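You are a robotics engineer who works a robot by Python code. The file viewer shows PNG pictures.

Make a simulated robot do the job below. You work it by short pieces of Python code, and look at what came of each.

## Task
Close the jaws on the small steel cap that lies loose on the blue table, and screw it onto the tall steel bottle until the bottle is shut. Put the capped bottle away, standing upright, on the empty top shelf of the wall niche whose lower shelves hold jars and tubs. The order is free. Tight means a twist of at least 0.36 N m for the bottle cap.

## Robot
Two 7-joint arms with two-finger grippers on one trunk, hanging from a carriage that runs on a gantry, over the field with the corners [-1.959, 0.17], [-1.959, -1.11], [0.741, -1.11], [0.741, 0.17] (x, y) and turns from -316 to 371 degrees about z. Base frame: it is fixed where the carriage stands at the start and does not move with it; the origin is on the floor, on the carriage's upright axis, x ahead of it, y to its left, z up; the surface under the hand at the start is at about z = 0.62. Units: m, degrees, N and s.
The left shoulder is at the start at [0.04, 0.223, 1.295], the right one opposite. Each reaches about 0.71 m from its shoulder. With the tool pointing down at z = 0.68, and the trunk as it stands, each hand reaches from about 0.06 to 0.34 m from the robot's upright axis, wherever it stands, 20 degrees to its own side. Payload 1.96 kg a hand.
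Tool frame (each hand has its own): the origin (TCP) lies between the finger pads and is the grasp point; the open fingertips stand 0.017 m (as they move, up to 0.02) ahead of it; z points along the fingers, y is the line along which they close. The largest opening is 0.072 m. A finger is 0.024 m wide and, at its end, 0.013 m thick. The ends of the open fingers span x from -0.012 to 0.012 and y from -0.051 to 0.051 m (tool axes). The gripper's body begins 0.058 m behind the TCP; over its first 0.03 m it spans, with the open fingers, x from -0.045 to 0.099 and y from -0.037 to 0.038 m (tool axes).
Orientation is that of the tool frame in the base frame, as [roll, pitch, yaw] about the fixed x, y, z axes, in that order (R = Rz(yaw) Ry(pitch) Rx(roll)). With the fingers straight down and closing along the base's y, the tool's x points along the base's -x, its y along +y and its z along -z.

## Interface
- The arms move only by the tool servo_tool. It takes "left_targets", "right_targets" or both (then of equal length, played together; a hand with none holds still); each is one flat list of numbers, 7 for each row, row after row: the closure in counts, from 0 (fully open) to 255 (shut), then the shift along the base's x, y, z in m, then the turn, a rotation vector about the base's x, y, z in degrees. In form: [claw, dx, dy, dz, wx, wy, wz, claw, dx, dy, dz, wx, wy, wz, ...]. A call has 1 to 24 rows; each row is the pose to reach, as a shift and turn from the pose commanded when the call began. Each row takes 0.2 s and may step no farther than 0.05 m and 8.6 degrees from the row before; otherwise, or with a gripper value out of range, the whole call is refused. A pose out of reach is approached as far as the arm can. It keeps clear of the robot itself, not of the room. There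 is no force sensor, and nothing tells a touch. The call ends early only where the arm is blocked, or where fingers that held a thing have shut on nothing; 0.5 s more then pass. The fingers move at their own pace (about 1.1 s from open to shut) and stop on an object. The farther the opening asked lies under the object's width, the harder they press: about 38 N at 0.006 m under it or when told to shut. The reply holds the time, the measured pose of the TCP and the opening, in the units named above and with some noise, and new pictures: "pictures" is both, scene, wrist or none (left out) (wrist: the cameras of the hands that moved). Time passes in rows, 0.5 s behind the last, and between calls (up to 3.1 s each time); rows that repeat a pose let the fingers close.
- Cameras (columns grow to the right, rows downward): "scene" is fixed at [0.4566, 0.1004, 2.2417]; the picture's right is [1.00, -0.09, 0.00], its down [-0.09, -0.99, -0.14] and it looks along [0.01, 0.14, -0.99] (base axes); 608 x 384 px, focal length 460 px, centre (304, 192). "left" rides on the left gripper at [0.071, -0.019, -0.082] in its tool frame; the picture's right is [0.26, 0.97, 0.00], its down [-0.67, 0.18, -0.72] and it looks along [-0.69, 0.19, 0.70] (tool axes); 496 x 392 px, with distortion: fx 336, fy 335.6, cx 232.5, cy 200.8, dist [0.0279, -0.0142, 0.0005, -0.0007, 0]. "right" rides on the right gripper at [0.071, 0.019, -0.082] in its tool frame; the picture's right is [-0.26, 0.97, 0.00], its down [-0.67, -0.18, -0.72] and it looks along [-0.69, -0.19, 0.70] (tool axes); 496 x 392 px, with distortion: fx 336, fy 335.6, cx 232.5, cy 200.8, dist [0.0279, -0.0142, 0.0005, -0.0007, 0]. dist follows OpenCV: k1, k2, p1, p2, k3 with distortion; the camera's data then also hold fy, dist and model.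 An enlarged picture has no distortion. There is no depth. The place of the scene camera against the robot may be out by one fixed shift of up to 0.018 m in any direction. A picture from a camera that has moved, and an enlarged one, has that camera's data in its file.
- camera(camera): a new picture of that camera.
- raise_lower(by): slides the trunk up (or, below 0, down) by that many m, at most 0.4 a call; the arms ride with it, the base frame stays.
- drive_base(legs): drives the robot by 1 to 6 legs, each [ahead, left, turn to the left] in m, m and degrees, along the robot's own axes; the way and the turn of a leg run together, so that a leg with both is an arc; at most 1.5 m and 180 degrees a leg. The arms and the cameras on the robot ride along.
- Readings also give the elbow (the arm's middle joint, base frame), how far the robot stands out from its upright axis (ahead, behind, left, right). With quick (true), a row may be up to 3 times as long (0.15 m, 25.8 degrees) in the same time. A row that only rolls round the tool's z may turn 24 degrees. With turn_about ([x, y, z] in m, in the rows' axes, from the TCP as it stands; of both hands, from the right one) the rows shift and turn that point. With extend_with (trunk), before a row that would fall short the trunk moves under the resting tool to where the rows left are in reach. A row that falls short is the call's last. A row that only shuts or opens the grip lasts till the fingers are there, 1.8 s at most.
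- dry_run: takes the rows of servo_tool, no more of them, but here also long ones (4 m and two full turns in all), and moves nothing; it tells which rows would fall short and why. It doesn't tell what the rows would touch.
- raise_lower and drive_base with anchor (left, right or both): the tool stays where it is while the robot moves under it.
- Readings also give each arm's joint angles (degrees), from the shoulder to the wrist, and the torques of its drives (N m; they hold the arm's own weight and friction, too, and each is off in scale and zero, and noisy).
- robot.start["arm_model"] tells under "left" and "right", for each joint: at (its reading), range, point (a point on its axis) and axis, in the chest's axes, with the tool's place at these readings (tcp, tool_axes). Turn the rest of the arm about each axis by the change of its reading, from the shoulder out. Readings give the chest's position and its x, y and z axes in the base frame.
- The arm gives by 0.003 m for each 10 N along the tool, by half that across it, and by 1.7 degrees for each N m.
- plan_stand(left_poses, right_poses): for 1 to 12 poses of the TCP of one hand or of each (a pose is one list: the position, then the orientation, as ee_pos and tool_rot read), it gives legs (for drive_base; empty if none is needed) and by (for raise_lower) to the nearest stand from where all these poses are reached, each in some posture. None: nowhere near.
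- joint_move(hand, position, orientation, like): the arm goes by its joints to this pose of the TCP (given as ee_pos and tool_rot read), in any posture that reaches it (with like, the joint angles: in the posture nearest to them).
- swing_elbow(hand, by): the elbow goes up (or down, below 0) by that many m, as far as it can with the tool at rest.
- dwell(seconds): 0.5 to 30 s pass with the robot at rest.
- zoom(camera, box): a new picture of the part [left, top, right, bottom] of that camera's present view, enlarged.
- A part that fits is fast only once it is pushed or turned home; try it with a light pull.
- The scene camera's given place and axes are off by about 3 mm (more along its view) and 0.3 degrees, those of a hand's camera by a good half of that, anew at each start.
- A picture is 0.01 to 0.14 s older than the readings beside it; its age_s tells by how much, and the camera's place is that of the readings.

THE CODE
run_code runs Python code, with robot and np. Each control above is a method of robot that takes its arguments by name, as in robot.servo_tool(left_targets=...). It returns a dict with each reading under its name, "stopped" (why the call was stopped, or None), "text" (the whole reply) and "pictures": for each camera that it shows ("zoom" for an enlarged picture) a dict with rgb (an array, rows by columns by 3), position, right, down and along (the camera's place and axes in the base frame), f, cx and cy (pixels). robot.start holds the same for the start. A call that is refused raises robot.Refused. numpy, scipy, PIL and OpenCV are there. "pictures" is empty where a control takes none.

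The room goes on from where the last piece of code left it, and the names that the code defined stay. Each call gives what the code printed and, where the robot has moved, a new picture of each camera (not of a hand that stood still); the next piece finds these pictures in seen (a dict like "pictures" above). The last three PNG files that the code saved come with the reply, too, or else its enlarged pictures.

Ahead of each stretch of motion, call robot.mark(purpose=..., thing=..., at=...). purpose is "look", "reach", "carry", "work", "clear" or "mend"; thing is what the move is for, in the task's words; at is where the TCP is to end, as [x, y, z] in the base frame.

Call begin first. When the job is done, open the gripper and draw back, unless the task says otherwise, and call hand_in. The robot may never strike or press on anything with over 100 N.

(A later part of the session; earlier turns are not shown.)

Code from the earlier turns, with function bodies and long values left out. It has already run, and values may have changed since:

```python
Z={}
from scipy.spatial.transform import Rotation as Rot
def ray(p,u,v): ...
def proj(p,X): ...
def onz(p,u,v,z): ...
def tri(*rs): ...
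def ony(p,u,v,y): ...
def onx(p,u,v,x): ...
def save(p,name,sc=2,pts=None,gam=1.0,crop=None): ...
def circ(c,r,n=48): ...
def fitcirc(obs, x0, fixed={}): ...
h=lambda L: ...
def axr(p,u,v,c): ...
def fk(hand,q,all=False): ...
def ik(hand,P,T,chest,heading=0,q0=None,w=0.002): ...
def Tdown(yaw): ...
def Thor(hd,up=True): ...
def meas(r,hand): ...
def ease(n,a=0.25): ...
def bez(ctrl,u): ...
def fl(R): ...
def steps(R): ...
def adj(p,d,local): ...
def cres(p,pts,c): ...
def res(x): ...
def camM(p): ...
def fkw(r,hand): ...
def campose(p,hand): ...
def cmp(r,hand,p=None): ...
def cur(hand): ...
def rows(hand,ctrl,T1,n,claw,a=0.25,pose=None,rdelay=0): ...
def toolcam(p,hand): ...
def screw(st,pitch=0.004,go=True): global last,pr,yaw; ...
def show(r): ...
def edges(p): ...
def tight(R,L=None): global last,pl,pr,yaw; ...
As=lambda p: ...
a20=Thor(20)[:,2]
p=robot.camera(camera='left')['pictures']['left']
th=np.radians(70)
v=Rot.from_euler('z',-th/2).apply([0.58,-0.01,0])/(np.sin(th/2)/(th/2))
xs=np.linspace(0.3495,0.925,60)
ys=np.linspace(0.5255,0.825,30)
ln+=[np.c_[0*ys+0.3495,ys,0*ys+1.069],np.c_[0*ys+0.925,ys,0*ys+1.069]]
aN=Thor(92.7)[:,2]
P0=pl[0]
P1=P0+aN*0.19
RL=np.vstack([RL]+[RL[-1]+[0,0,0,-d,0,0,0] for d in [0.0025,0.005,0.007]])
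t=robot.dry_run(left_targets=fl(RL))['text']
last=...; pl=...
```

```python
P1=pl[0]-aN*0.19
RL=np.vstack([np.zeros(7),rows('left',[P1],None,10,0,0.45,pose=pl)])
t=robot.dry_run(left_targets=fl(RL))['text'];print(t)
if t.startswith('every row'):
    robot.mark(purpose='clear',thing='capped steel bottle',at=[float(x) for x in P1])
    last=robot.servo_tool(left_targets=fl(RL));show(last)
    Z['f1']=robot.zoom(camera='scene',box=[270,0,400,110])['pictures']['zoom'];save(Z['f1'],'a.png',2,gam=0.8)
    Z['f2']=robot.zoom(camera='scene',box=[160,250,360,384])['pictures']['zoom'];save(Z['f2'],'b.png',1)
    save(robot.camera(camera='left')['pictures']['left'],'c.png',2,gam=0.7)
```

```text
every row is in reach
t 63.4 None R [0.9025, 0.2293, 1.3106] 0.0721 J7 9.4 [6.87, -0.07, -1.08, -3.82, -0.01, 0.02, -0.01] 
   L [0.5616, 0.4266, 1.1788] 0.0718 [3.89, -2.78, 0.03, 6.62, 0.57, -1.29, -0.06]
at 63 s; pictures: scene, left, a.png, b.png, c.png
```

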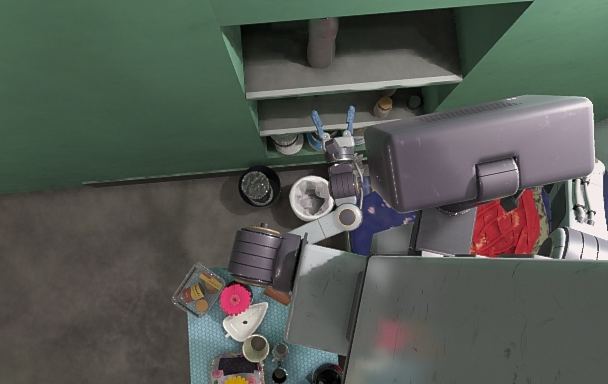

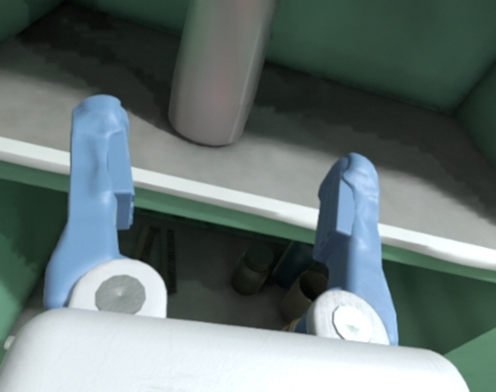

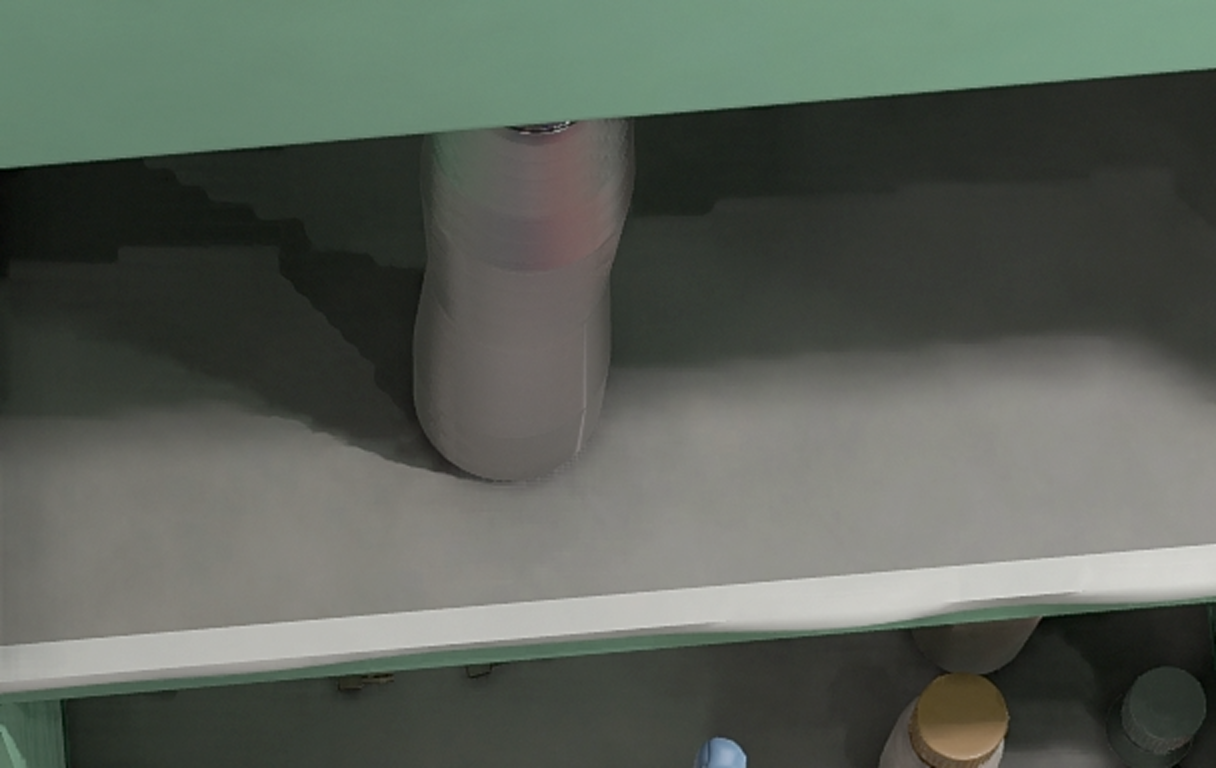

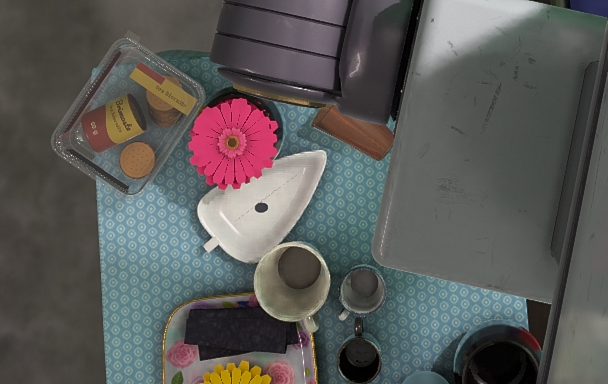

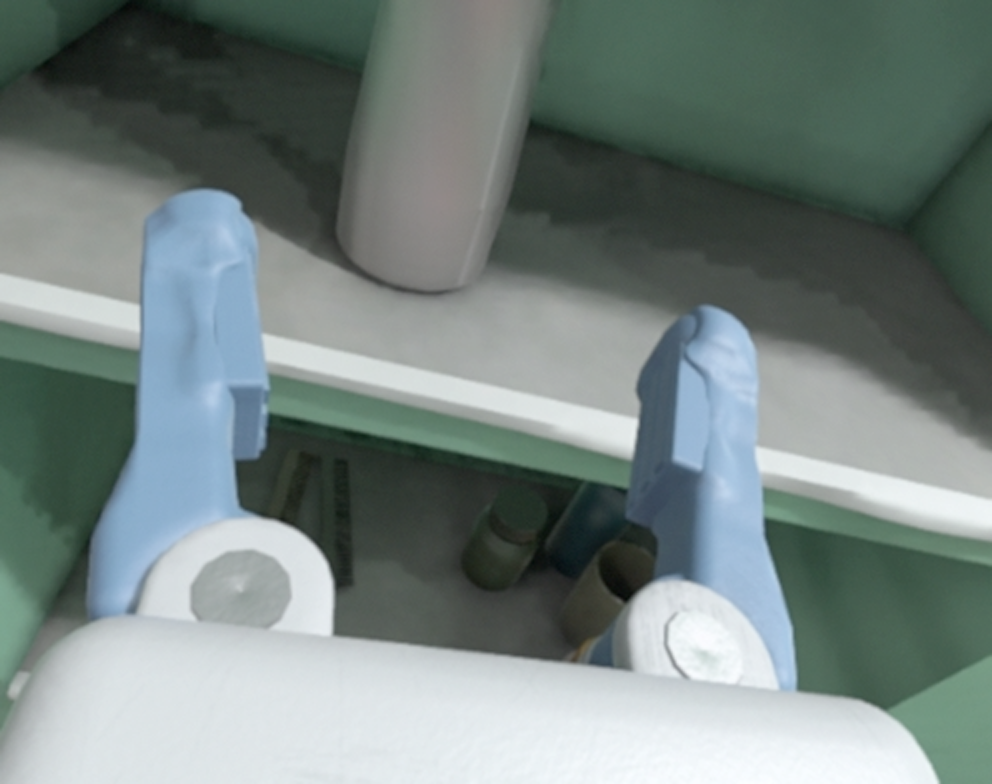

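Request:
hand_in()

```text
Handed in.
```

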